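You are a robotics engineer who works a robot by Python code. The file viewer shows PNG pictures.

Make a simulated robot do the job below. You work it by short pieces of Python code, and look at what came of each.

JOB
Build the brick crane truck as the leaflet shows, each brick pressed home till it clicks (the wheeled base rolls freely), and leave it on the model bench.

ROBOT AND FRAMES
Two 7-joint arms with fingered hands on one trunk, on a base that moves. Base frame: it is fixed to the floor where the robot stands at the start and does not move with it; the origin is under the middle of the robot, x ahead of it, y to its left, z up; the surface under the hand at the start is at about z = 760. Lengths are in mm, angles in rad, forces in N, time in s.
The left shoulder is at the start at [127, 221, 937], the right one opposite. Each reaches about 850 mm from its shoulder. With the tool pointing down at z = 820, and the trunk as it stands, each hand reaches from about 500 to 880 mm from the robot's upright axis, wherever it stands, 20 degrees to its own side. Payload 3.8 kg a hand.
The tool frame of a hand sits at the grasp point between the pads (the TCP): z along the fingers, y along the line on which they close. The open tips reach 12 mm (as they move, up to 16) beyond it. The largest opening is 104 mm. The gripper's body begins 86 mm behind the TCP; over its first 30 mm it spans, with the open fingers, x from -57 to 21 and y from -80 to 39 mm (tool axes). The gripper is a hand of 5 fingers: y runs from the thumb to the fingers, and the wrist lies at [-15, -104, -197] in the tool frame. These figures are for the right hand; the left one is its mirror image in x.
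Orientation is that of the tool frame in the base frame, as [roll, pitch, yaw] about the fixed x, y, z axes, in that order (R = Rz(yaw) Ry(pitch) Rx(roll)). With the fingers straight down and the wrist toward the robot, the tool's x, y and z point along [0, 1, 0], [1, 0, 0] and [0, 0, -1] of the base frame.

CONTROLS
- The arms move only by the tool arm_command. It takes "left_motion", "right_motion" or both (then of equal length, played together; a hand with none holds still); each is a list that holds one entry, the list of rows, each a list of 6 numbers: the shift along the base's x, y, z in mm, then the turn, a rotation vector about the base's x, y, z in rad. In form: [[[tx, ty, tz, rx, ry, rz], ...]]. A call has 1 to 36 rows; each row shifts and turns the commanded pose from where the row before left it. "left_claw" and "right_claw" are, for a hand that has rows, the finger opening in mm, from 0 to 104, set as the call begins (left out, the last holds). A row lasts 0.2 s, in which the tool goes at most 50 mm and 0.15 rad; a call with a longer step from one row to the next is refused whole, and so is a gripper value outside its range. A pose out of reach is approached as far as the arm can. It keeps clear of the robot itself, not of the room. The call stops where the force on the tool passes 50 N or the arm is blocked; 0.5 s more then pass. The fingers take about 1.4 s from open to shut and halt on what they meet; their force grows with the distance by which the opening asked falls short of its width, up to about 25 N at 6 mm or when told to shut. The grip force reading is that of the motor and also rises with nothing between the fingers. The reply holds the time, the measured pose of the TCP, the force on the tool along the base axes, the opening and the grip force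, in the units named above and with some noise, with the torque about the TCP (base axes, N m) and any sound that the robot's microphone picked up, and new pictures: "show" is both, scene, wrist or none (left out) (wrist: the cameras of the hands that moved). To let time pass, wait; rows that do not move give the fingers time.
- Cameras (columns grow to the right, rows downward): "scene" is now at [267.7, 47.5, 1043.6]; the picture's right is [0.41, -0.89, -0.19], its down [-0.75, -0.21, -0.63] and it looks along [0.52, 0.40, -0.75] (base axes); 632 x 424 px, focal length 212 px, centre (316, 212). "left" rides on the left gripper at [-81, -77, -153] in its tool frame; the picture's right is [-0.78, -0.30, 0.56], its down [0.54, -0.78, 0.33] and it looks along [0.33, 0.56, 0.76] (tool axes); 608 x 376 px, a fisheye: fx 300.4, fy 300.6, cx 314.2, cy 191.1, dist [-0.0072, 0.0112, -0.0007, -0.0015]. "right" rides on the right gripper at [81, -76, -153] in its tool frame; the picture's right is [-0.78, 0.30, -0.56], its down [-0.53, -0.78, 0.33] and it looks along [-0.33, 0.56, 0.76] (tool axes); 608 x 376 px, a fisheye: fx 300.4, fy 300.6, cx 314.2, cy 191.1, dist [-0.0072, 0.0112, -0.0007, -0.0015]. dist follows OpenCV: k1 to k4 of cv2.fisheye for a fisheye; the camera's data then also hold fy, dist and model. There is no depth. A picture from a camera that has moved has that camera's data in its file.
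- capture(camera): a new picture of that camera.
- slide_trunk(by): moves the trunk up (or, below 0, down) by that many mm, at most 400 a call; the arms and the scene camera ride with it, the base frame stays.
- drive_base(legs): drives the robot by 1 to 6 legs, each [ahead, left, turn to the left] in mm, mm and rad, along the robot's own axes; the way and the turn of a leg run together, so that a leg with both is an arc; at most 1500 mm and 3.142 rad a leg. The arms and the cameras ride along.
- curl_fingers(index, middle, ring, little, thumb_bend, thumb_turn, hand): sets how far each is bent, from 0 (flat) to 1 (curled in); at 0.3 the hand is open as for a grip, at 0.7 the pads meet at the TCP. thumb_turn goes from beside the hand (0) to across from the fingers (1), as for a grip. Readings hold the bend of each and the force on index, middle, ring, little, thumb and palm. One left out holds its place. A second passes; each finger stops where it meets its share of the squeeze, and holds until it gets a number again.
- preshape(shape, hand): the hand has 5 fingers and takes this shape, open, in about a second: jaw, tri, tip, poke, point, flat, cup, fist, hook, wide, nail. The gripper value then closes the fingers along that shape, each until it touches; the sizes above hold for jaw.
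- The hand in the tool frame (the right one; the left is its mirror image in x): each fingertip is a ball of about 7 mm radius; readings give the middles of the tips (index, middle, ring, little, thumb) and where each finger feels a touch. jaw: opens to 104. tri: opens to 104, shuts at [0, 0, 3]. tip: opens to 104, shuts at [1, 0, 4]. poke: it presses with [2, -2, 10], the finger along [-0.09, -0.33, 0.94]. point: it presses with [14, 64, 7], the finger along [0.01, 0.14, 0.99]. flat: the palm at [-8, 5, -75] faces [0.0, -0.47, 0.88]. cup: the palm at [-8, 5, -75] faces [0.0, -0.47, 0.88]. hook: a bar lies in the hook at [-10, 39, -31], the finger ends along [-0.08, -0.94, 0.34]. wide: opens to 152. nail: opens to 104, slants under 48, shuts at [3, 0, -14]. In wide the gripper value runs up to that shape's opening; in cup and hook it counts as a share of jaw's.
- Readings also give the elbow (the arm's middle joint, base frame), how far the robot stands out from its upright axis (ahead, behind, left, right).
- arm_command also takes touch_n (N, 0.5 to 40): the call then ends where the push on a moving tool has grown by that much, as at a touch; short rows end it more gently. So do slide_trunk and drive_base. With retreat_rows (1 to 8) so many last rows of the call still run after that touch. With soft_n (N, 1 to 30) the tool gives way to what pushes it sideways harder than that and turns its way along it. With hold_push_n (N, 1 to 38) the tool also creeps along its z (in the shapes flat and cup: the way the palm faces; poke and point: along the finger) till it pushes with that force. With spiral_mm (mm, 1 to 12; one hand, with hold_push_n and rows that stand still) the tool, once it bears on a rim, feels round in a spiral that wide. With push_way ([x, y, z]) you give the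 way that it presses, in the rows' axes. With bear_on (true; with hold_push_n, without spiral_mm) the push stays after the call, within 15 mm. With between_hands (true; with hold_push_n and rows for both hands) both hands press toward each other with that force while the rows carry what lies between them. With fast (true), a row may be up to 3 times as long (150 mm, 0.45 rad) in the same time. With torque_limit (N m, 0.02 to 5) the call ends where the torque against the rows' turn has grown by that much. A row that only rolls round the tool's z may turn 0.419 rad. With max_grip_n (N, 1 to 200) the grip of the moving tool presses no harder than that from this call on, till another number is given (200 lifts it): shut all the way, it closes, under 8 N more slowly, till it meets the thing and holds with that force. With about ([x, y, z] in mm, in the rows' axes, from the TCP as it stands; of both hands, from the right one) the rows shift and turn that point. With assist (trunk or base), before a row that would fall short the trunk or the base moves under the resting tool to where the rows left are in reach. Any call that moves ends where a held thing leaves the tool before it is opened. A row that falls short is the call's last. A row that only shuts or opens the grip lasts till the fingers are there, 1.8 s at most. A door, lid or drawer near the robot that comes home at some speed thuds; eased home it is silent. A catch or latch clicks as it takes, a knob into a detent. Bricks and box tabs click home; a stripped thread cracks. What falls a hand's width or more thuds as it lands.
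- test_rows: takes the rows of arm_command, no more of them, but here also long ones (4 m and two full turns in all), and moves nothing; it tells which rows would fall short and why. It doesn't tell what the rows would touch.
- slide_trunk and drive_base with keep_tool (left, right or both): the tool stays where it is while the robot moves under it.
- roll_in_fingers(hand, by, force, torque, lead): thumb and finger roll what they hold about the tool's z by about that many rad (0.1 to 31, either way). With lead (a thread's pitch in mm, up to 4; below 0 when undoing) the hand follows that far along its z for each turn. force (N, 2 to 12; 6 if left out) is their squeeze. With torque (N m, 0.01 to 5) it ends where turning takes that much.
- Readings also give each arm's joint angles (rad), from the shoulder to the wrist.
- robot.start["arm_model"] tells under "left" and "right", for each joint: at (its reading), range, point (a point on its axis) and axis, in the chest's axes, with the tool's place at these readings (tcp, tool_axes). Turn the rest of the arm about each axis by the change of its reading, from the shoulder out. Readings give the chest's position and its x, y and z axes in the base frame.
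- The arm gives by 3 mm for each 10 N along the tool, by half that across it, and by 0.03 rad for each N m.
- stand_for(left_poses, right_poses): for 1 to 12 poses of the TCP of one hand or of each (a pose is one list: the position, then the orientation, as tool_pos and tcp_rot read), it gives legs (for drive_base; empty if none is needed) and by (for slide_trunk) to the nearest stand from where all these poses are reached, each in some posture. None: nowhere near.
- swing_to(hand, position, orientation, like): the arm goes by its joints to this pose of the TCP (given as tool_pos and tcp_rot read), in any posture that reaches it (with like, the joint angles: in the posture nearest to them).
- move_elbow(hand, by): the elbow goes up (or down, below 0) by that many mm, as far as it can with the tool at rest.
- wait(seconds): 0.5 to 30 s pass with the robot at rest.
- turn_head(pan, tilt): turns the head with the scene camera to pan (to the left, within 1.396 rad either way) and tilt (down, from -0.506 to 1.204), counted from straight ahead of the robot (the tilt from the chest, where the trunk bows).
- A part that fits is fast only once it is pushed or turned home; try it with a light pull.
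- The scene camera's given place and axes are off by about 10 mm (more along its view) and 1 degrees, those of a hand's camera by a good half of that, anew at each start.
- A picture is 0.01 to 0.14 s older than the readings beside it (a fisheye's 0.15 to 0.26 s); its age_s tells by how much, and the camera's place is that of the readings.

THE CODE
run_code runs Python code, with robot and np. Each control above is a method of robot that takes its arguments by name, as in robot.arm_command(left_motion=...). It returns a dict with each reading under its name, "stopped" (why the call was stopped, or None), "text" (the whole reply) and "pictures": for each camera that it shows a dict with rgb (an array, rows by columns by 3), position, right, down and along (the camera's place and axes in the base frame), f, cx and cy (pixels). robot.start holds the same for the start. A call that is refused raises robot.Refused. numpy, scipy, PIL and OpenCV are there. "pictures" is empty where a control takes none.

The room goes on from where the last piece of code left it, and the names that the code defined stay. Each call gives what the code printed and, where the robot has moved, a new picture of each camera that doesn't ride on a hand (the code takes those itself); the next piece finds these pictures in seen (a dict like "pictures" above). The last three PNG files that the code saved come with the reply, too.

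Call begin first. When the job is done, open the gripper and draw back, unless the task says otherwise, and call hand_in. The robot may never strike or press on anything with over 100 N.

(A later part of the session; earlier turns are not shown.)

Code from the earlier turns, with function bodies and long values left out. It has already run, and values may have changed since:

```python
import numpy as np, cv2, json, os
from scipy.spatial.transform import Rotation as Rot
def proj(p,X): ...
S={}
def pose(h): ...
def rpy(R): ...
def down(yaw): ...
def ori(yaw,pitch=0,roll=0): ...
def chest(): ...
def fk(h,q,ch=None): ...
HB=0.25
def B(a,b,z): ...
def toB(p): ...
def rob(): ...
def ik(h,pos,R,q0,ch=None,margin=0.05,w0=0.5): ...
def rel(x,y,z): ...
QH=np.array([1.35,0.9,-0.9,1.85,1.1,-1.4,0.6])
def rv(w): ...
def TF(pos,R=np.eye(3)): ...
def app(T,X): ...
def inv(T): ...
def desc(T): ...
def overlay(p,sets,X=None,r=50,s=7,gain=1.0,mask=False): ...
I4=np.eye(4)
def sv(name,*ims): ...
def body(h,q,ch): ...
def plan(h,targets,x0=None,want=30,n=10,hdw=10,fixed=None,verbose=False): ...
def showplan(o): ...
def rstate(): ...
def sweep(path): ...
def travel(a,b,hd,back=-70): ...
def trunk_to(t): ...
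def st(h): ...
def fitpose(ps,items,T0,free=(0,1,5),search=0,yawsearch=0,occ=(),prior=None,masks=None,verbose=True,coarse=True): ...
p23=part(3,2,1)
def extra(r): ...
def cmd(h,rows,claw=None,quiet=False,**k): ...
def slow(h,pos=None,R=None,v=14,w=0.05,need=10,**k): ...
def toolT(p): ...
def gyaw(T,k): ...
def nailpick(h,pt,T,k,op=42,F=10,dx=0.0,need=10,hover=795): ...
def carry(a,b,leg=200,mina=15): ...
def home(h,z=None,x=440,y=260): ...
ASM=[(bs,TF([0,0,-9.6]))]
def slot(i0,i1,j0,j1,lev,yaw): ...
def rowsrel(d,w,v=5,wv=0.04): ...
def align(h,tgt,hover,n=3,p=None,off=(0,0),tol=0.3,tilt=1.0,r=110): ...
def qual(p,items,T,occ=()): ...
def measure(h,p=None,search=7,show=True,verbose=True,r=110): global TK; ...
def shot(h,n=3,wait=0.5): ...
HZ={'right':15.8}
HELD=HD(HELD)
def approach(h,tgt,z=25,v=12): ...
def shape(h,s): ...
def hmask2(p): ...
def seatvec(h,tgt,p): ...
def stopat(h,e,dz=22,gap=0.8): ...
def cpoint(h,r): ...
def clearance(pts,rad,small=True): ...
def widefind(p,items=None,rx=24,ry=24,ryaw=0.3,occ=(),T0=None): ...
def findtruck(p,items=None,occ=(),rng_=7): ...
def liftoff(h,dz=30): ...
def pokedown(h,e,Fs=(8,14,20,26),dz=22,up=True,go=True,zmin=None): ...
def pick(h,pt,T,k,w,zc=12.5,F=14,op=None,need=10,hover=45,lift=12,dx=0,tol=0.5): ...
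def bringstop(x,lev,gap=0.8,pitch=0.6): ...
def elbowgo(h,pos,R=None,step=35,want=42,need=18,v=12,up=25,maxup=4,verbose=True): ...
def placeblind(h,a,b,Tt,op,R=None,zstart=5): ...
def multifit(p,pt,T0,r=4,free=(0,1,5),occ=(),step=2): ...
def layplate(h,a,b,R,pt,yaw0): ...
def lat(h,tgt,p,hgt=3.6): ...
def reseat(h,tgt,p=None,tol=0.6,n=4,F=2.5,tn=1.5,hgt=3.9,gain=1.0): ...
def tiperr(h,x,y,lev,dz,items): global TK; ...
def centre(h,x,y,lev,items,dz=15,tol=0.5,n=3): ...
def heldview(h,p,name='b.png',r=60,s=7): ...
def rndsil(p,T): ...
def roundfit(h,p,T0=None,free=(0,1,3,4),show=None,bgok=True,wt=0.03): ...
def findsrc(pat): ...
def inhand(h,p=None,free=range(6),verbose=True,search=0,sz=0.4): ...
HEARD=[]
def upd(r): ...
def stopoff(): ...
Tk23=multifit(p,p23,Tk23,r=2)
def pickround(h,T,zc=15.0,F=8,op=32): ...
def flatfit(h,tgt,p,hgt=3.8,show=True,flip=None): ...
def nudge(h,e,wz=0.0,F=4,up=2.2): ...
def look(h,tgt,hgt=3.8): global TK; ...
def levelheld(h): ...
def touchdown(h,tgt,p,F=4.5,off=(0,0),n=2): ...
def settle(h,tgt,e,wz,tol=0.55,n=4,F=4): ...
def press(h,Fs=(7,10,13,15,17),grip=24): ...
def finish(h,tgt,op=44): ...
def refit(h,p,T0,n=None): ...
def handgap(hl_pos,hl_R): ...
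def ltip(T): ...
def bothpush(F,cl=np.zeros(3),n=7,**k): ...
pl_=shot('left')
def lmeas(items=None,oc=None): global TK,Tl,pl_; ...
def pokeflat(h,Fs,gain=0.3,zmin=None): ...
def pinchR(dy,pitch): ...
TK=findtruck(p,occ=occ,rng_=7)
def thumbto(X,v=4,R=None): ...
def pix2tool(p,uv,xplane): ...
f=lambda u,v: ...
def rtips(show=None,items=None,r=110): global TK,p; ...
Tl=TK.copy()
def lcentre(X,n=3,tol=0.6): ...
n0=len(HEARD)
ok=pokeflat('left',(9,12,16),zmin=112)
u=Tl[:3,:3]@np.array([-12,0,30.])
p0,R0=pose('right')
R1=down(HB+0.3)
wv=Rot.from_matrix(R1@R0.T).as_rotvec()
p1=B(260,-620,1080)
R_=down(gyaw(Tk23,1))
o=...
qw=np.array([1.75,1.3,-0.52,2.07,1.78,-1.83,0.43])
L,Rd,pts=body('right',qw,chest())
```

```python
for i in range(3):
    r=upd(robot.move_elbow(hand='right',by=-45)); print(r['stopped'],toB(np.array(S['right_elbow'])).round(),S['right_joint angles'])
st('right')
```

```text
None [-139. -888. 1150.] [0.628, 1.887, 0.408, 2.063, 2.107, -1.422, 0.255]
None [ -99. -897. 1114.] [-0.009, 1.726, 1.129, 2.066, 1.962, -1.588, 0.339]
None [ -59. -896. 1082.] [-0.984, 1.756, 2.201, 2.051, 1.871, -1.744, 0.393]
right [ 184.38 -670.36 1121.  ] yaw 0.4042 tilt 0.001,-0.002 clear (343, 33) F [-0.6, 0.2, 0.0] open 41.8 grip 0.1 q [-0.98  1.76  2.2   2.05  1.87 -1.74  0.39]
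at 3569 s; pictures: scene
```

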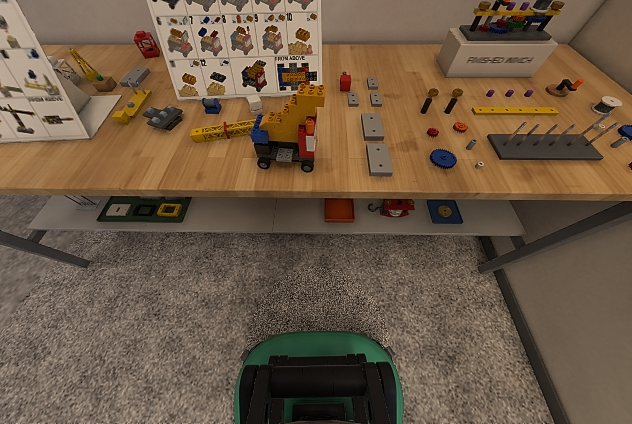

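```python
pos=rel(460,-230,1090); R=down(rob()[1]+0.4); q,e=ik('right',pos,R,QH); print(q.round(2),e,toB(pos))
try:
    r=upd(robot.swing_to(hand='right',position=pos.tolist(),orientation=rpy(R),like=q.tolist())); print(r['stopped'],extra(r))
except robot.Refused as ex: print(ex)
st('right')
```

```text
[ 1.72  1.06 -0.58  2.02  1.56 -1.83  0.48] 0.0007976286187974812 [ 244.182 -619.813 1090.   ]
None []
right [ 244.37 -619.72 1088.9 ] yaw 0.4062 tilt -0.002,0.002 clear (280, 5) F [-0.1, 0.3, -0.5] open 41.8 grip 0.0 q [ 1.77  1.1  -0.65  2.02  1.59 -1.79  0.48]
at 3575 s; pictures: scene
```

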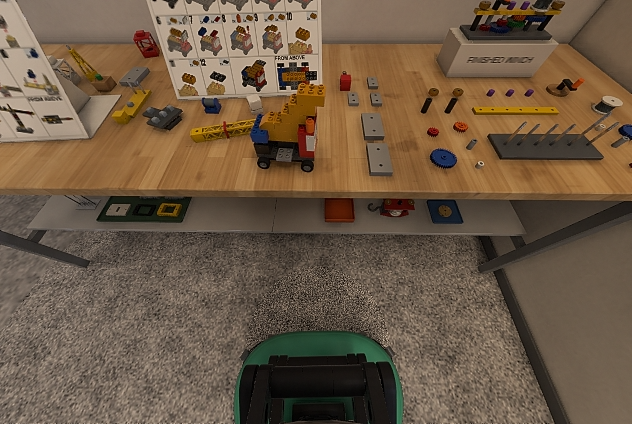

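```python
print(rstate()); trunk_to(138)
travel(-195,830,0.0,back=-190)
slow('right',B(330,730,950),down(HB+0.9),v=22,w=0.08); slow('right',np.r_[Tk23[:2,3],840],R_,v=16,w=0.07); st('right')
p=shot('right'); Tk23=fitpose([p],[(p23,I4)],Tk23,search=4); sv('b.png',overlay(p,[([(p23,I4)],Tk23)],r=110,s=4,gain=1.5))
HZ.pop('right',None); FREEH=None
Th=nailpick('right',p23,Tk23,1,dx=-0.8); st('right')
```

```text
(np.float64(-216.63775840643675), np.float64(-391.67932244711915), 0.0040000000000000036, 131.0)
stand [-196.73  829.77    0.02  138.  ] sweep 255 255
right [375.21 801.7  839.5 ] yaw 1.5234 tilt 0.001,-0.003 clear (147, 23) F [-0.7, 0.2, 0.1] open 41.8 grip 0.1 q [ 1.33  0.48 -0.87  1.47  1.48 -1.44 -0.71]
fit [375.13 800.83 760.  ] yaw -0.0493 tilt 0.000,0.000 q [1.68] n [354]
fit [374.68 801.81 760.  ] yaw -0.0505 tilt 0.000,0.000 q [1.6] n [311]
fit [374.54 801.85 760.  ] yaw -0.0481 tilt 0.000,0.000 q [1.38] n [253]
offset [-1.26 -0.27  3.3 ]
t3596.0 [375.1 803.2 752.9] F[0.17,0.23,1.49] M[0.08,0.01,0.01] open 41.8 ff[3.5,0.0,0.0] touch [[4.7,23.4,-7.3],-,-] 
t3598.1 [373.5 801.2 753.8] F[0.18,0.36,3.26] M[0.06,0.04,0.07] open 26.1 ff[13.0,0.1,11.1] touch [[0.2,14.7,-8.8],-,[-1.4,-16.4,-9.3]] 
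t3599.7 [375.4 802.1 760.9] F[-0.18,-0.02,0.04] M[-0.04,0.03,-0.03] open 25.6 ff[9.7,0.1,9.7] touch [[-0.2,14.6,-9.5],-,[-1.4,-17.5,-8.2]] 
in hand [ 0.63 -0.92 -6.48] change [-1.43 -0.91 -0.02] [-0.018 -0.065 -0.036] q 1.36 | world [375.   801.11 767.44] yaw -0.0832 tilt -0.016,-0.065
right [375.57 801.91 760.8 ] yaw 1.5184 tilt 0.002,0.005 clear (122, 23) F [0.4, -0.4, 0.9] open 25.6 grip 9.9 q [ 1.21  0.47 -0.91  1.43  1.42 -1.33 -0.8 ]
at 3600 s; pictures: scene, b.png, a.png
```

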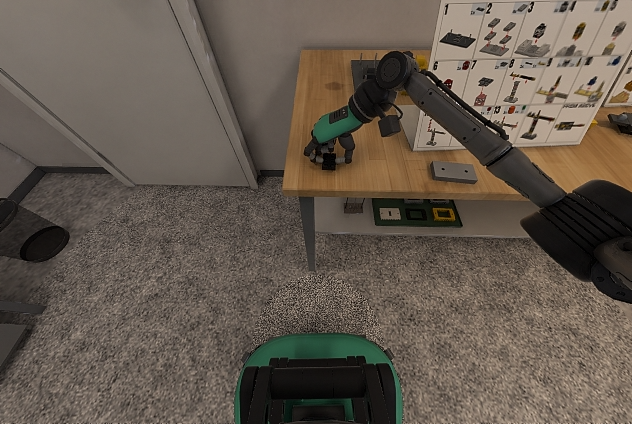

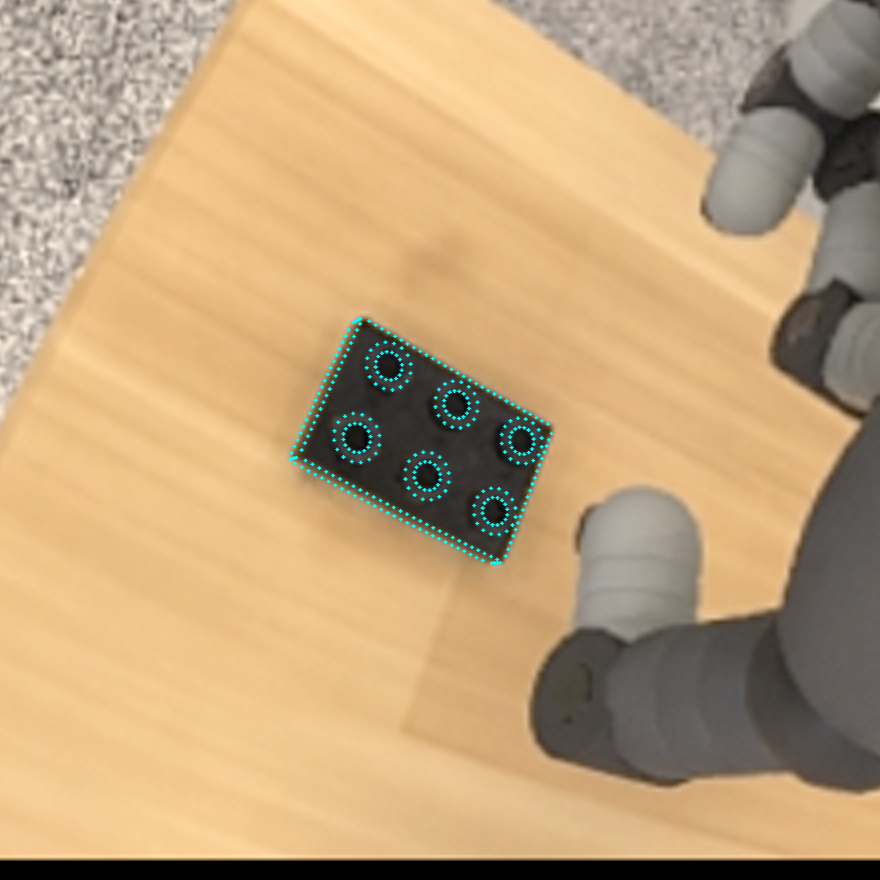

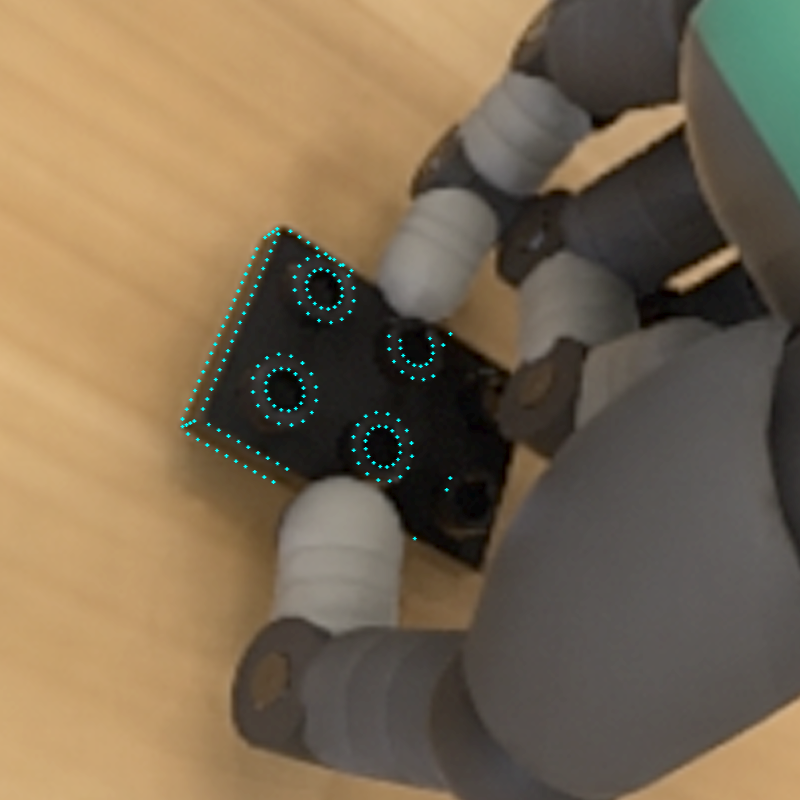

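```python
slow('right',B(372,795,800),v=6); slow('right',B(350,770,805),down(HB+0.1),v=6,w=0.04); st('right'); p,Th=inhand('right')
print(sweep([(-195,-60,0)]))
carry(-195,400,leg=430); p,Th=inhand('right'); st('right')
sv('b.png',overlay(p,[([(p23,I4)],Th)],r=100,s=4,gain=1.5))
```

```text
right [349.9  770.07 804.3 ] yaw 0.0942 tilt -0.007,0.002 clear (140, 33) F [0.0, 0.9, -0.3] open 25.9 grip 10.1 q [ 1.1   0.57 -0.92  2.01  0.52 -1.61  0.93]
in hand [ 0.04 -1.11 -6.47] change [ 0.59 -0.17 -0.05] [ 0.013 -0.053  0.039] q 1.55 | world [348.39 770.16 811.18] yaw -1.4648 tilt -0.006,-0.125
(258, 52)
stand [-200.23  402.55    0.02  139.  ]
in hand [ 0.64 -0.99 -6.48] change [-0.59  0.12  0.08] [ 0.008  0.017 -0.033] q 1.42 | world [348.58 345.08 811.19] yaw -1.4999 tilt 0.005,-0.107
right [349.87 344.35 804.4 ] yaw 0.0952 tilt -0.005,0.002 clear (56, 32) F [-0.4, -0.8, 0.1] open 25.6 grip 9.9 q [ 1.1   0.57 -0.92  2.01  0.52 -1.61  0.93]
at 3616 s; pictures: scene, b.png
```

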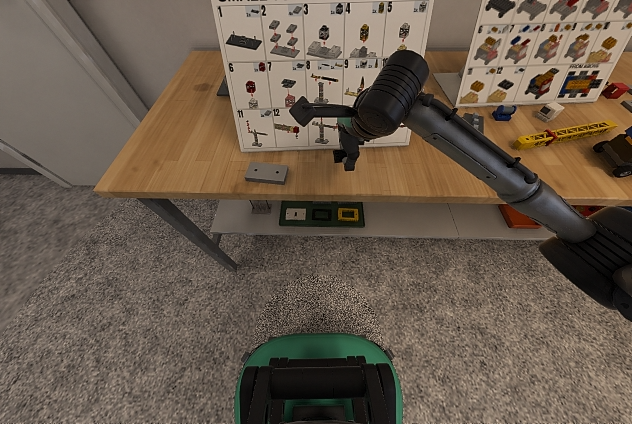

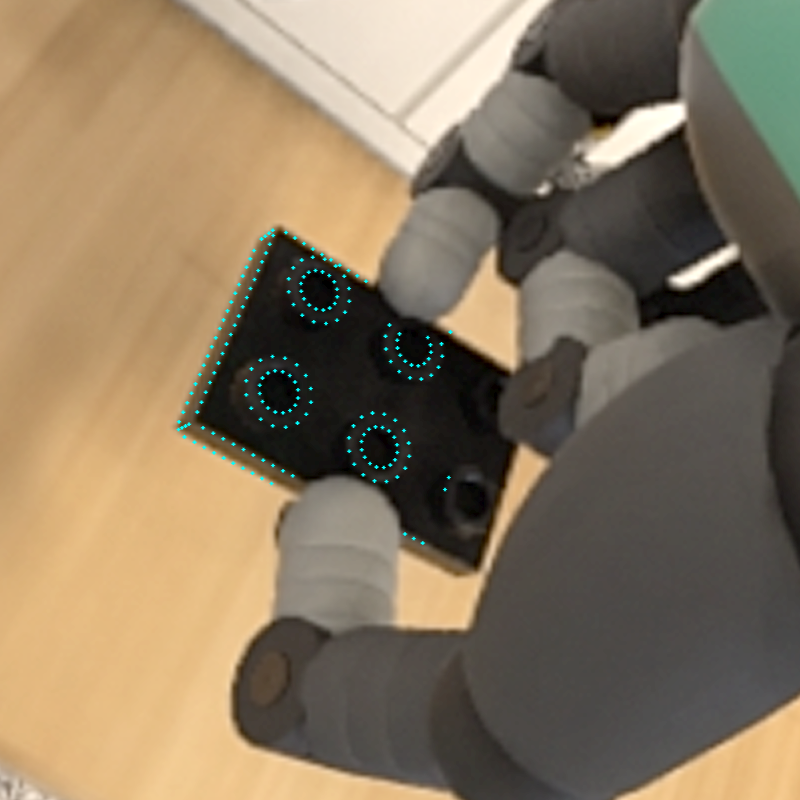

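```python
carry(-195,-60,leg=240); st('right'); p,Th=inhand('right')
slow('right',B(345,-150,945),down(HB-0.11),v=6,w=0.03); p,Th=inhand('right')
carry(-193,-235,leg=200); st('right')
tgt=slot(7,9,1,2,20,0); occ=[]
p=measure('right',search=7)
```

```text
stand [-195.71  -54.27    0.02  139.  ]
right [ 346.22 -111.32  804.8 ] yaw 0.0982 tilt -0.004,0.002 clear (209, 32) F [-0.4, 0.5, 0.4] open 26.1 grip 10.2 q [ 1.1   0.57 -0.92  2.01  0.52 -1.61  0.93]
in hand [ 0.3  -1.38 -6.46] change [ 0.35 -0.38 -0.05] [-0.015 -0.012  0.002] q 1.37 | world [ 346.29 -108.92  810.61] yaw -1.4904 tilt -0.010,-0.117
in hand [ 0.15 -1.26 -6.47] change [ 0.14  0.12 -0.  ] [ 0.018 -0.051  0.005] q 1.44 | world [ 343.84 -148.27  952.52] yaw -1.6946 tilt 0.010,-0.165
stand [-192.01 -234.59    0.02  138.  ]
right [ 347.12 -328.9   945.9 ] yaw -0.1088 tilt -0.002,-0.002 clear (250, 5) F [-1.2, 0.0, 0.0] open 25.9 grip 10.3 q [ 1.51  0.64 -0.93  2.02  0.84 -1.88  1.14]
in hand [ 0.01 -1.27 -6.48] change [ 0.15 -0.   -0.02] [-0.008 -0.018  0.009] q 1.48 | world [ 346.45 -331.12  953.49] yaw -1.6897 tilt 0.001,-0.185
truck [ 366.3  -330.38  792.43] yaw -1.6905 tilt 0.000,0.000 q 1.27
at 3629 s; pictures: scene, a.png
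```

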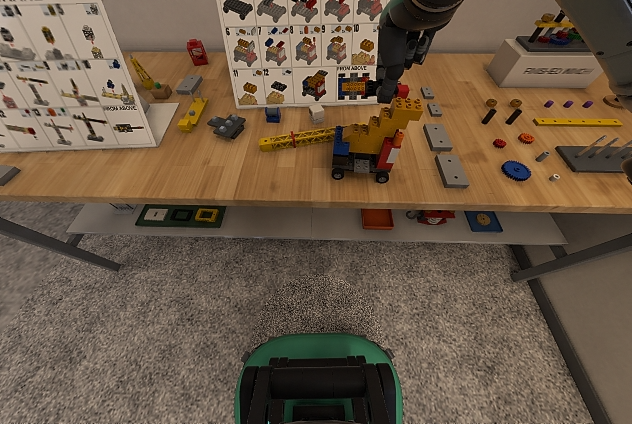

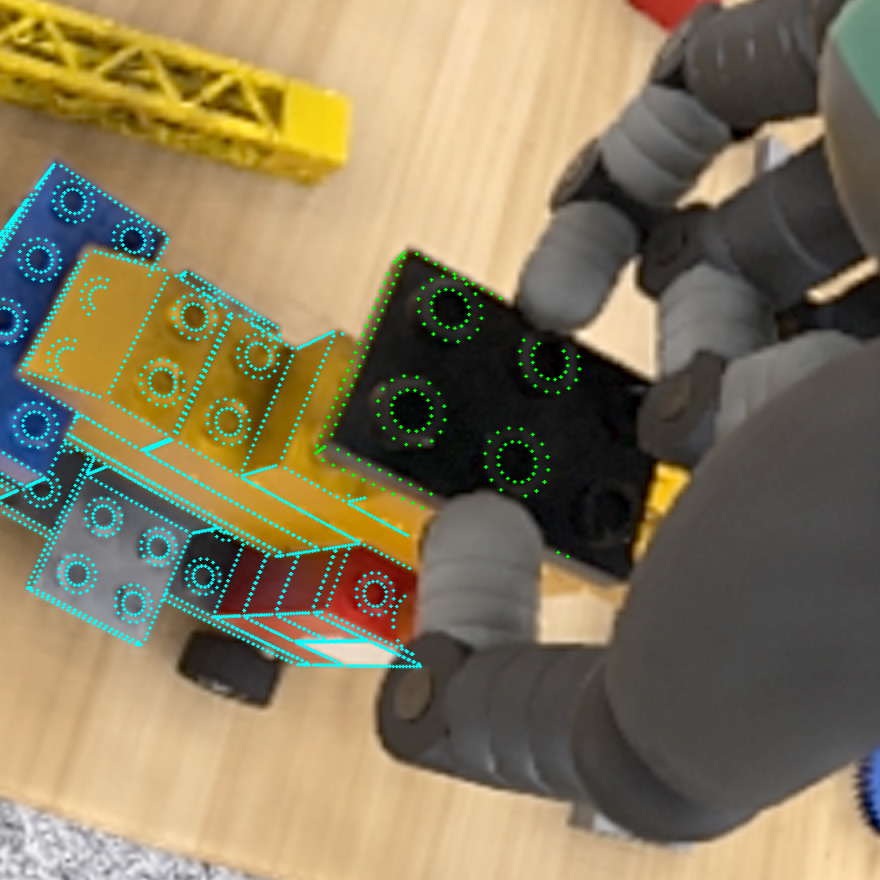

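```python
approach('right',tgt,z=30,v=6)
p=measure('right')
p,d,w=align('right',tgt,18,n=1,p=p,tol=0.5,tilt=0.9)
p,d,w=align('right',tgt,11,n=2,p=p,tol=0.5,tilt=0.7)
heldview('right',p); st('right')
```

```text
in hand [ 0.14 -1.5  -6.48] change [-0.13 -0.23  0.03] [-0.004  0.012 -0.009] q 1.39 | world [ 355.85 -401.33  952.86] yaw -1.6982 tilt -0.002,-0.172
truck [ 365.32 -331.97  793.12] yaw -1.6914 tilt 0.000,0.000 q 1.33
  err [  0.81  -2.12 -13.74] [ 0.17  -0.023  0.007] truck [ 365.32 -331.97  793.12] yaw -1.6914 ti inhand [ 0.14 -1.5  -6.48]
  err [-0.41  0.9  -0.65] [ 0.036 -0.036 -0.067] truck [ 366.18 -332.8   792.84] yaw -1.6917 ti inhand [ 0.01 -0.67 -6.48]
  err [-0.41  0.9  -7.65] [ 0.036 -0.036 -0.067] truck [ 366.18 -332.8   792.84] yaw -1.6917 ti inhand [ 0.01 -0.67 -6.48]
  err [ 0.65 -0.9  -0.08] [ 0.014 -0.021  0.029] truck [ 365.59 -332.3   793.27] yaw -1.6905 ti inhand [ 0.52 -1.68 -6.48]
  err [0.32 0.21 0.78] [ 0.011 -0.007  0.005] truck [ 366.26 -331.92  792.81] yaw -1.6910 ti inhand [ 0.5  -1.69 -6.48]
right [ 359.55 -403.5   924.3 ] yaw -0.1439 tilt 0.197,-0.041 clear (236, 33) F [0.1, 0.0, -0.2] open 24.9 grip 10.1 q [ 1.34  1.   -0.83  2.13  0.96 -1.52  1.14]
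at 3638 s; pictures: scene, a.png, b.png
```

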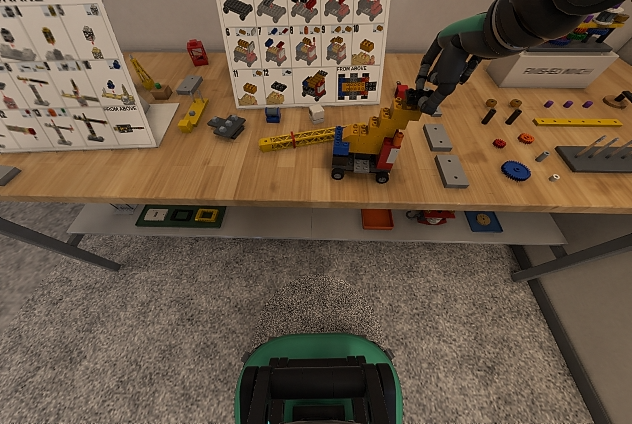

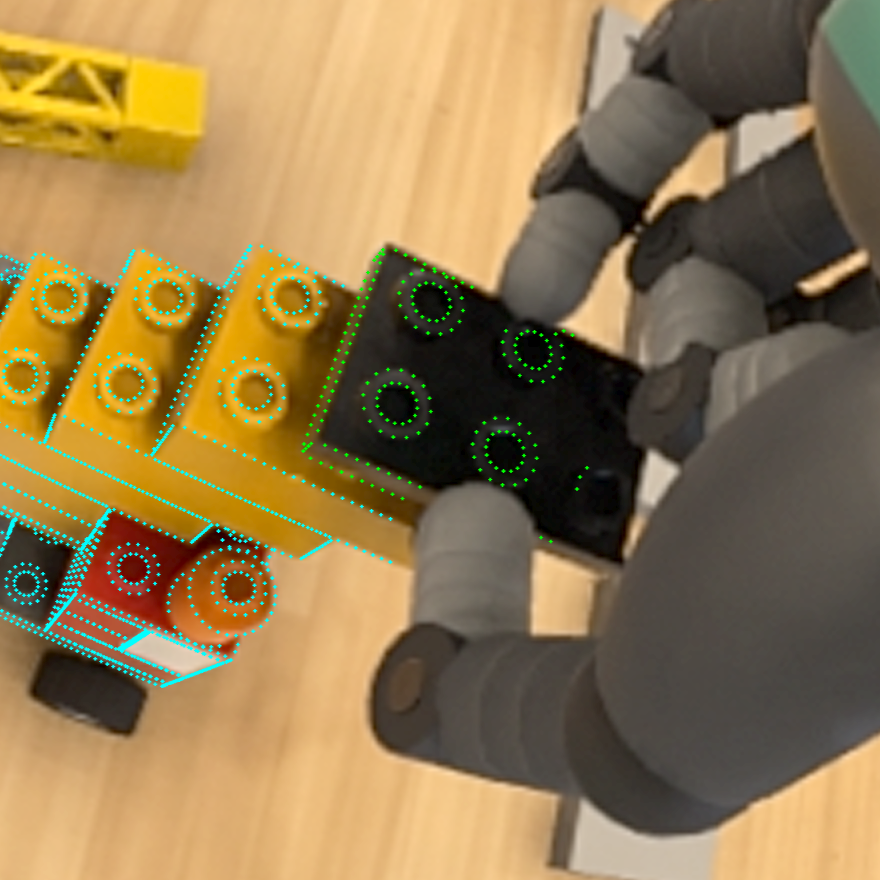

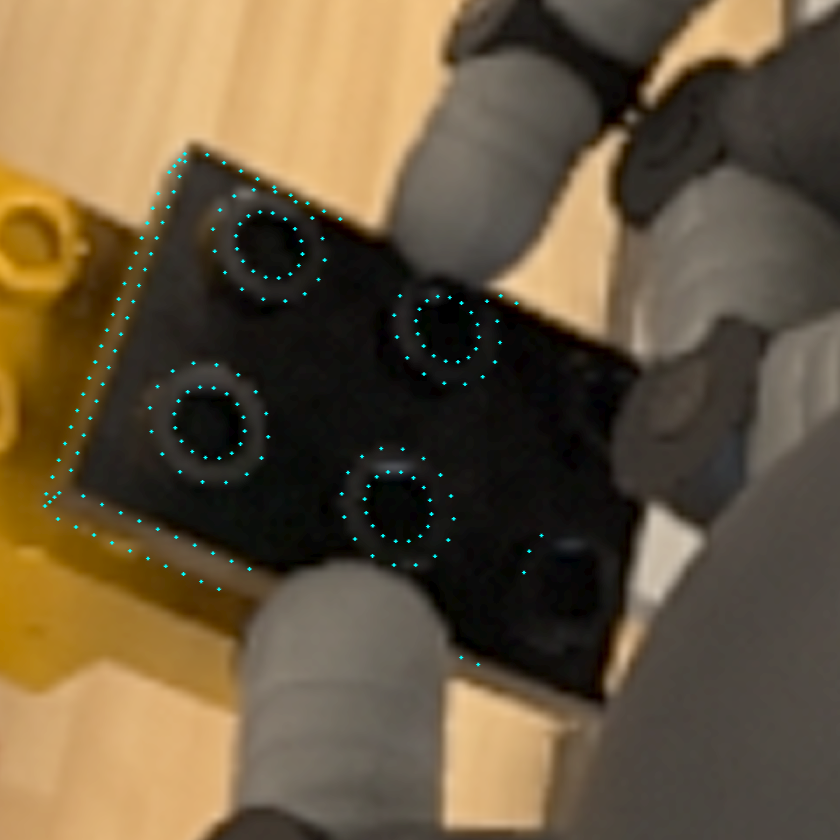

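```python
Th=toolT(p)@HELD['right'][1]; c_=proj(p,Th[:3,3]+[0,0,10]); f=lambda P_:(c_+(np.array(P_,float)-420)/7)
NM=np.ones((376,608),np.uint8)*255
for poly in ([[375,250],[385,170],[440,50],[560,0],[840,0],[840,840],[560,840],[590,730],[640,660],[655,540],[600,490],[600,395],[630,340],[600,300],[520,300],[440,290]],
             [[230,840],[232,650],[265,575],[330,545],[400,555],[455,620],[460,840]]):
    cv2.fillPoly(NM,[f(poly).round().astype(np.int32)],0)
_hm2=hmask2
def hmask2(p):
    if USENM and p['cam']=='right': return NM.copy()
    return _hm2(p)
USENM=True
q=dict(p); q['_m']=NM.copy(); out=[]
for dz in (-1.5,0,1.5,3):
    s_=Th[:3,3]-p['position']; s_/=np.linalg.norm(s_)
    T=fitpose([q],[(p23,I4)],TF(s_*dz)@Th,free=range(6),verbose=False); print(dz,qual(q,[(p23,I4)],T),desc(T),(inv(toolT(p))@T)[:3,3].round(2)); out.append((qual(q,[(p23,I4)],T),T))
T=max(out,key=lambda o:o[0])[1]; sv('b.png',overlay(q,[([(p23,I4)],T)],r=60,s=7,gain=1.8,mask=True))
```

```text
-1.5 1.38 [ 358.69 -404.27  928.82] yaw -1.6891 tilt 0.035,0.003 [-0.39 -0.33 -4.35]
0 1.38 [ 358.68 -404.26  928.83] yaw -1.6891 tilt 0.035,0.003 [-0.38 -0.34 -4.36]
1.5 1.38 [ 358.67 -404.25  928.84] yaw -1.6892 tilt 0.034,0.003 [-0.37 -0.35 -4.36]
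3 1.38 [ 358.66 -404.25  928.84] yaw -1.6892 tilt 0.034,0.003 [-0.37 -0.35 -4.37]
at 3638 s; pictures: b.png
```

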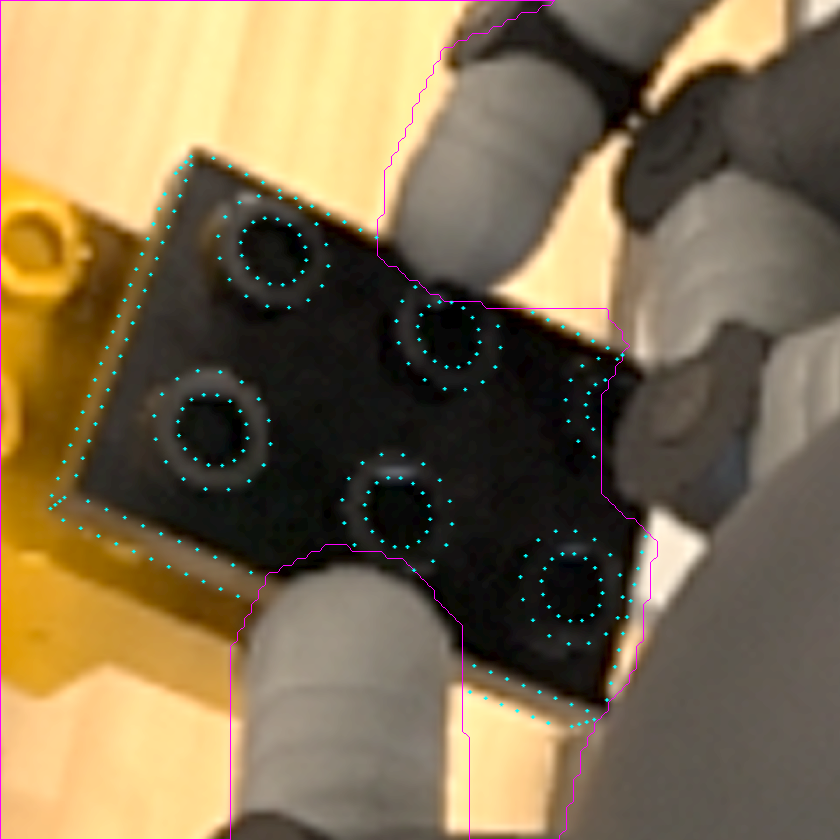

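```python
s_=T[:3,3]-p['position']; s_/=np.linalg.norm(s_); HELD['right']=(p23,inv(toolT(p))@TF(-0.6*s_)@T); HZ.pop('right',None)
p=measure('right',verbose=False)
p,d,w=align('right',tgt,7.5,n=2,p=p,tol=0.4,tilt=0.7)
r=cmd('right',[[d[0]*0.6,d[1]*0.6,-0.3,0,0,w[2]*0.6]]+[[0,0,-0.3,0,0,0]]*16,touch_n=0.9)
r=upd(robot.wait(seconds=0.6)); print(r['right_mean force'],r['right_finger forces'])
p,e,wz,T=look('right',tgt); print(desc(TK)); p,Th=inhand('right',p)
```

```text
err [-0.91  0.72 -0.92] [-0.004  0.038 -0.004] truck [ 366.26 -331.82  792.9 ] yaw -1.6913 ti inhand [-0.07 -0.51 -4.8 ]
  err [-0.26  0.07 -0.36] [0.002 0.019 0.082] truck [ 364.9  -332.61  792.85] yaw -1.6898 ti inhand [ 0.3  -0.64 -4.79]
  err [-0.38 -0.2   0.65] [ 0.002 -0.012 -0.056] truck [ 365.27 -332.31  793.04] yaw -1.6880 ti inhand [ 0.29 -0.82 -4.82]
t3645.1 [ 357.  -404.   918.8] F[0.1,0.4,-0.6] M[0.01,0.01,0.0] open 25.0 ff[9.8,0.1,9.9] touch [[-0.1,15.3,-8.9],-,[-0.5,-17.1,-7.1]] 
[0.31, 0.47, 0.26] [9.7, 0.1, 0.0, 0.0, 9.8, 0.0]
  flatfit: lateral needed (bench) [ 0.68 -0.44] yaw -0.015 q 1.33 in tool [ 0.93 -1.22 -6.21]
[ 365.25 -332.76  793.06] yaw -1.6899 tilt 0.000,0.000
in hand [ 0.24 -0.67 -4.81] change [ 0.06  0.15 -0.01] [ 0.006  0.005 -0.008] q 1.36 | world [ 356.53 -404.27  923.36] yaw -1.6742 tilt -0.007,0.005
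at 3646 s; pictures: scene, a.png, b.png
```

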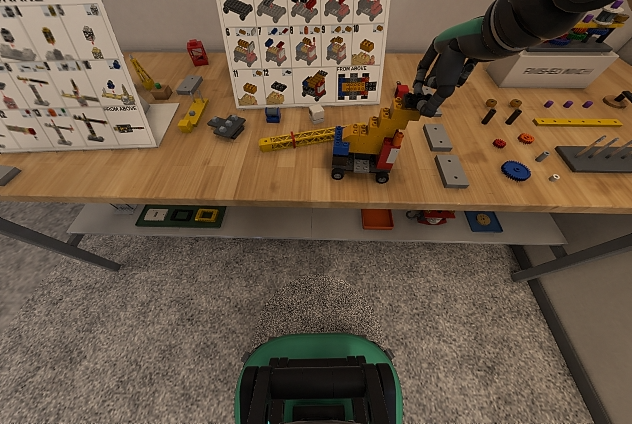

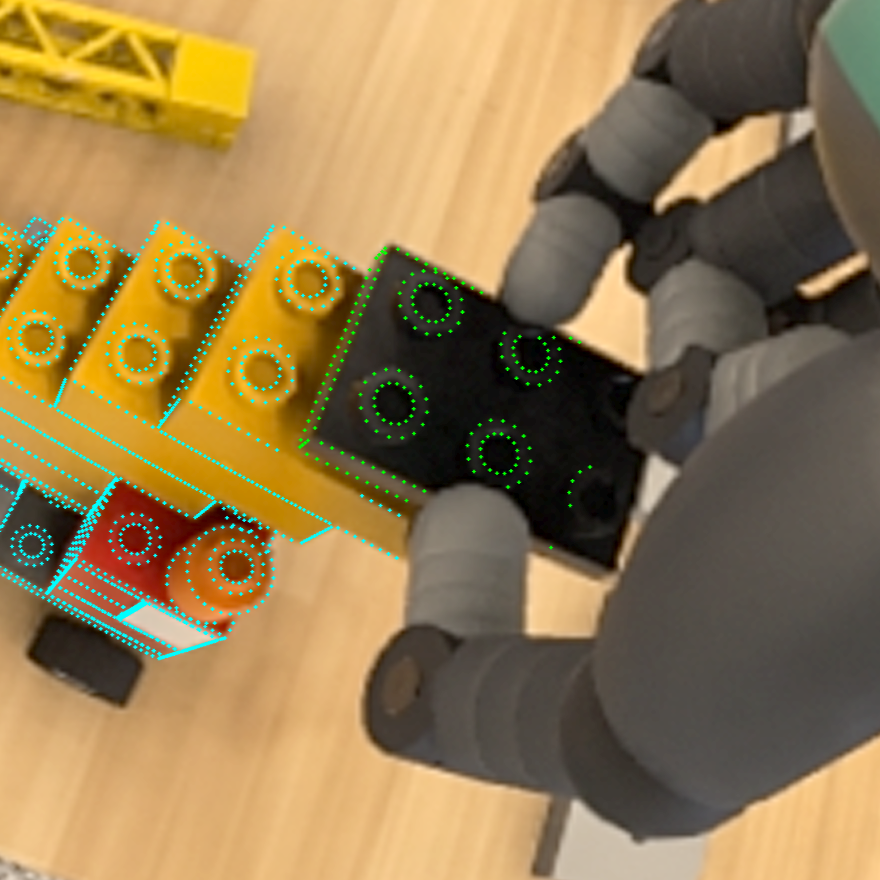

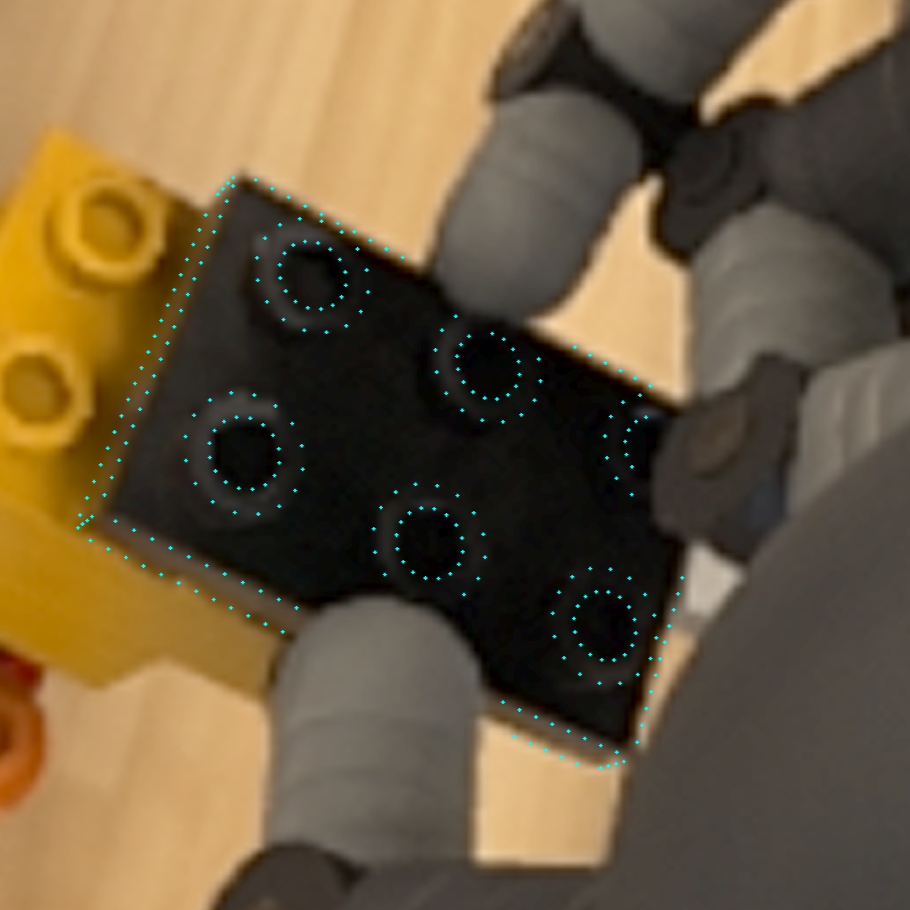

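```python
e2=e*0.7
r=cmd('right',[[e2[0],e2[1],0,0,0,0]]+[[0,0,-0.25,0,0,0]]*10,touch_n=0.9)
r=upd(robot.wait(seconds=0.6)); print(r['right_mean force'],r['right_finger forces'])
p,e,wz,T=look('right',tgt); print(desc(TK)); p,Th=inhand('right',p)
```

```text
t3647.9 [ 356.8 -403.4  917.2] F[0.0,-0.4,1.7] M[0.02,-0.02,0.01] open 25.1 ff[10.1,0.0,10.1] touch [[0.3,14.9,-9.3],-,[-0.3,-17.3,-7.8]] TOUCHSTOP
[0.34, 0.07, 0.31] [10.2, 0.1, 0.1, 0.0, 9.6, 0.0]
  flatfit: lateral needed (bench) [0.24 0.74] yaw -0.007 q 1.34 in tool [ 0.94 -1.3  -6.3 ]
[ 364.7  -330.24  793.33] yaw -1.6888 tilt 0.000,0.000
in hand [ 0.19 -0.68 -4.8 ] change [ 0.04 -0.01 -0.02] [ 0.    -0.001 -0.006] q 1.38 | world [ 356.55 -402.99  923.52] yaw -1.6799 tilt -0.006,0.004
at 3649 s; pictures: scene, b.png
```

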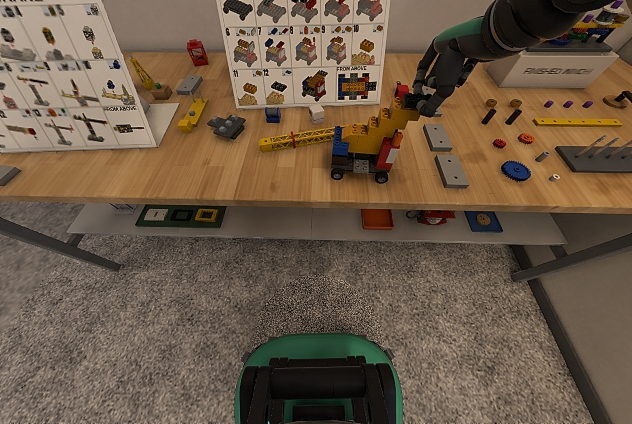

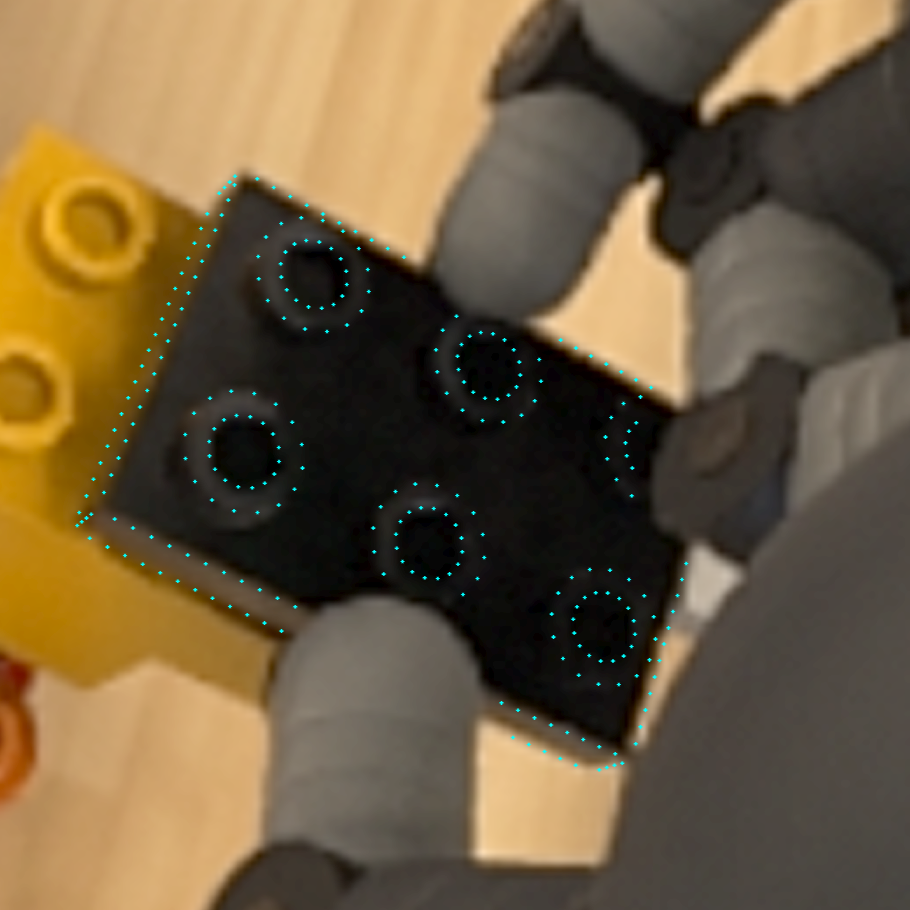

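```python
def lightnudge(e,wz=0.0,tn=0.9):
    cmd('right',[[0,0,0.8,0,0,0]]*2+[[e[0],e[1],0,0,0,wz]]+[[0]*6],quiet=True)
    r=cmd('right',[[0,0,-0.25,0,0,0]]*14,touch_n=tn)
    r=upd(robot.wait(seconds=0.6)); print(r['right_mean force'])
    out=look('right',tgt); print(desc(TK)); return out
p,e,wz,T=lightnudge(B(-0.2,0.65,0))
```

```text
t3653.2 [ 358.1 -403.2  918.6] F[-0.8,0.3,-0.6] M[0.01,-0.01,0.02] open 25.0 ff[10.0,0.1,10.2] touch [[0.0,15.4,-9.2],-,[-0.7,-17.1,-7.9]] TOUCHSTOP
[-0.38, -0.11, 0.08]
  flatfit: lateral needed (bench) [0.04 0.52] yaw -0.024 q 1.39 in tool [ 0.87 -1.31 -5.71]
[ 365.52 -330.65  792.83] yaw -1.6873 tilt 0.000,0.000
at 3654 s; pictures: scene, b.png
```

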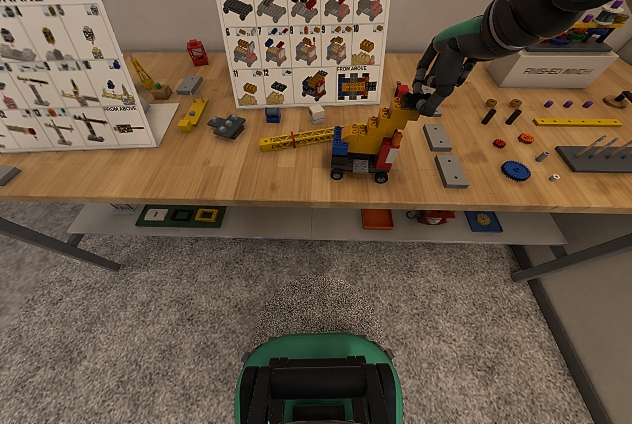

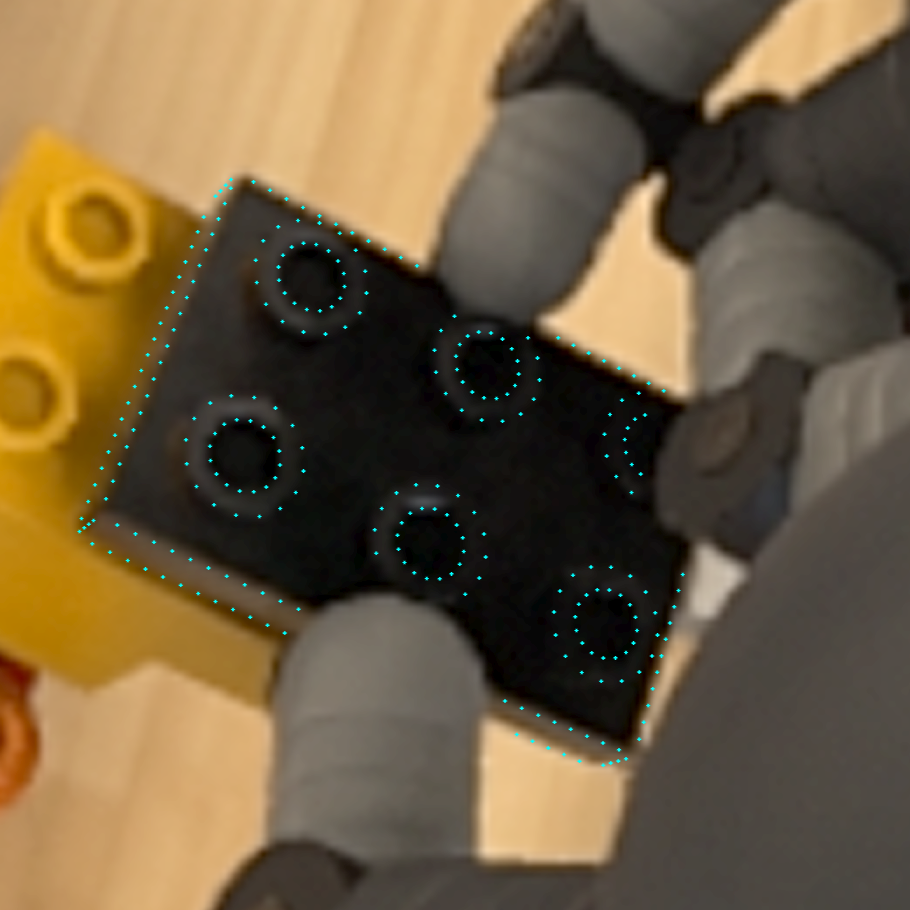

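```python
e2=B(0,0.45,0)
cmd('right',[[0,0,0.5,0,0,0],[e2[0],e2[1],0,0,0,-0.012],[0]*6],quiet=True)
r=cmd('right',[[0]*6]*10,hold_push_n=1.3,push_way=[0,0,-1])
p,e,wz,T=look('right',tgt); print(desc(TK)); p,Th=inhand('right',p)
```

```text
t3657.1 [ 357.9 -402.9  917.9] F[-0.49,0.18,1.04] M[-0.02,0.0,0.01] open 25.1 ff[10.2,0.0,10.7] touch [[-1.2,14.5,-9.8],-,[-0.8,-16.9,-8.0]] 
  flatfit: lateral needed (bench) [0.47 0.69] yaw 0.003 q 1.26 in tool [ 1.05 -1.62 -6.72]
[ 365.27 -330.13  792.93] yaw -1.6878 tilt 0.000,0.000
in hand [ 0.08 -0.75 -4.81] change [ 0.12 -0.07 -0.02] [0.013 0.009 0.003] q 1.37 | world [ 357.2  -403.01  922.67] yaw -1.6857 tilt 0.008,0.013
at 3658 s; pictures: scene, b.png
```

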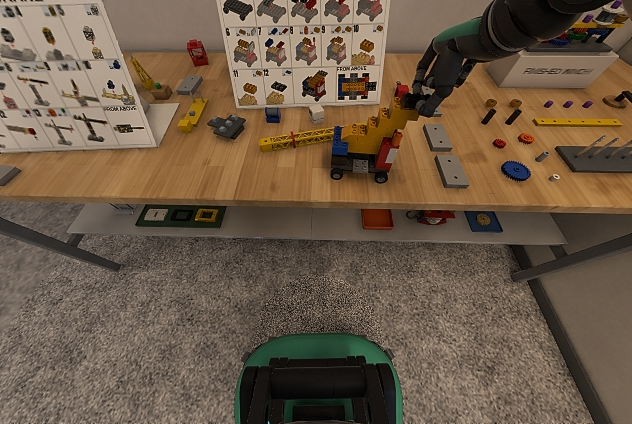

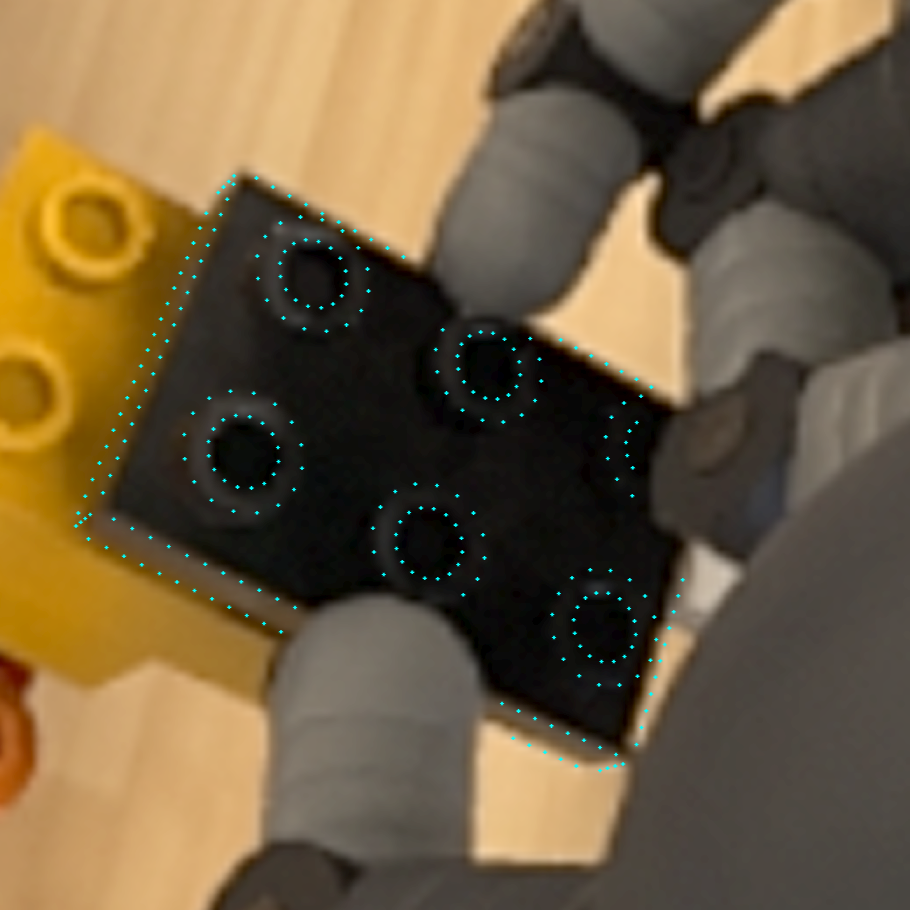

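```python
def look6(h='right'):
    global TK
    p=shot(h); occ_=[(HELD[h][0],toolT(p)@HELD[h][1])]; T0=findtruck(p,occ=occ_,rng_=0)
    TK=fitpose([p],ASM[-6:],T0,free=(0,1,5),occ=occ_,verbose=False,coarse=False); out=flatfit(h,tgt,p); print('   ',desc(TK)[:38],desc(T0)[:38]); TK=T0; return out
look6()
for sgn in (1,-1,-1,1):
    u=TK[:3,1]*0.5*sgn
    r=cmd('right',[[u[0],u[1],0,0,0,0]]*3+[[0]*6]*3,hold_push_n=1.2,push_way=[0,0,-1]); look6()
```

```text
flatfit: lateral needed (bench) [0.34 0.22] yaw -0.0 q 1.27 in tool [ 1.03 -1.66 -6.71]
    [ 365.24 -330.63  792.82] yaw -1.6897  [ 365.28 -330.11  792.82] yaw -1.6876 
t3659.5 [ 359.9 -401.6  917.9] F[-1.16,0.03,0.62] M[0.05,-0.02,0.0] open 25.1 ff[9.9,0.0,11.1] touch [[-0.2,14.5,-8.5],-,[-1.0,-17.0,-7.4]] 
  flatfit: lateral needed (bench) [0.22 0.07] yaw 0.005 q 1.25 in tool [ 1.23 -1.84 -7.06]
    [ 366.63 -329.82  793.43] yaw -1.6893  [ 366.58 -329.27  793.43] yaw -1.6855 
t3661.4 [ 358.4 -402.5  917.6] F[-0.17,-0.07,0.61] M[-0.02,-0.01,0.02] open 25.1 ff[10.2,0.1,10.1] touch [[-0.2,15.3,-9.4],-,[-1.0,-17.2,-8.6]] 
  flatfit: lateral needed (bench) [0.29 0.17] yaw 0.003 q 1.24 in tool [ 1.04 -1.63 -6.7 ]
    [ 365.79 -330.52  792.81] yaw -1.6894  [ 365.83 -330.01  792.81] yaw -1.6872 
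t3663.3 [ 357.5 -402.2  917.5] F[1.09,0.19,1.51] M[0.0,-0.02,0.0] open 25.0 ff[11.0,0.0,9.9] touch [[0.9,14.9,-8.9],-,[0.5,-17.0,-8.4]] 
  flatfit: lateral needed (bench) [0.41 0.42] yaw 0.006 q 1.27 in tool [ 0.93 -1.47 -6.56]
    [ 365.27 -330.13  792.58] yaw -1.6938  [ 365.57 -329.67  792.58] yaw -1.6904 
t3665.4 [ 359.  -401.8  917.7] F[0.45,0.1,0.62] M[0.02,0.03,0.02] open 25.0 ff[11.0,0.0,10.9] touch [[-1.4,14.8,-8.3],-,[-1.1,-16.5,-8.4]] 
  flatfit: lateral needed (bench) [0.67 0.05] yaw 0.014 q 1.26 in tool [ 1.05 -1.91 -7.21]
    [ 366.69 -329.91  793.02] yaw -1.6999  [ 366.69 -329.33  793.02] yaw -1.6974
at 3666 s; pictures: scene, b.png
```

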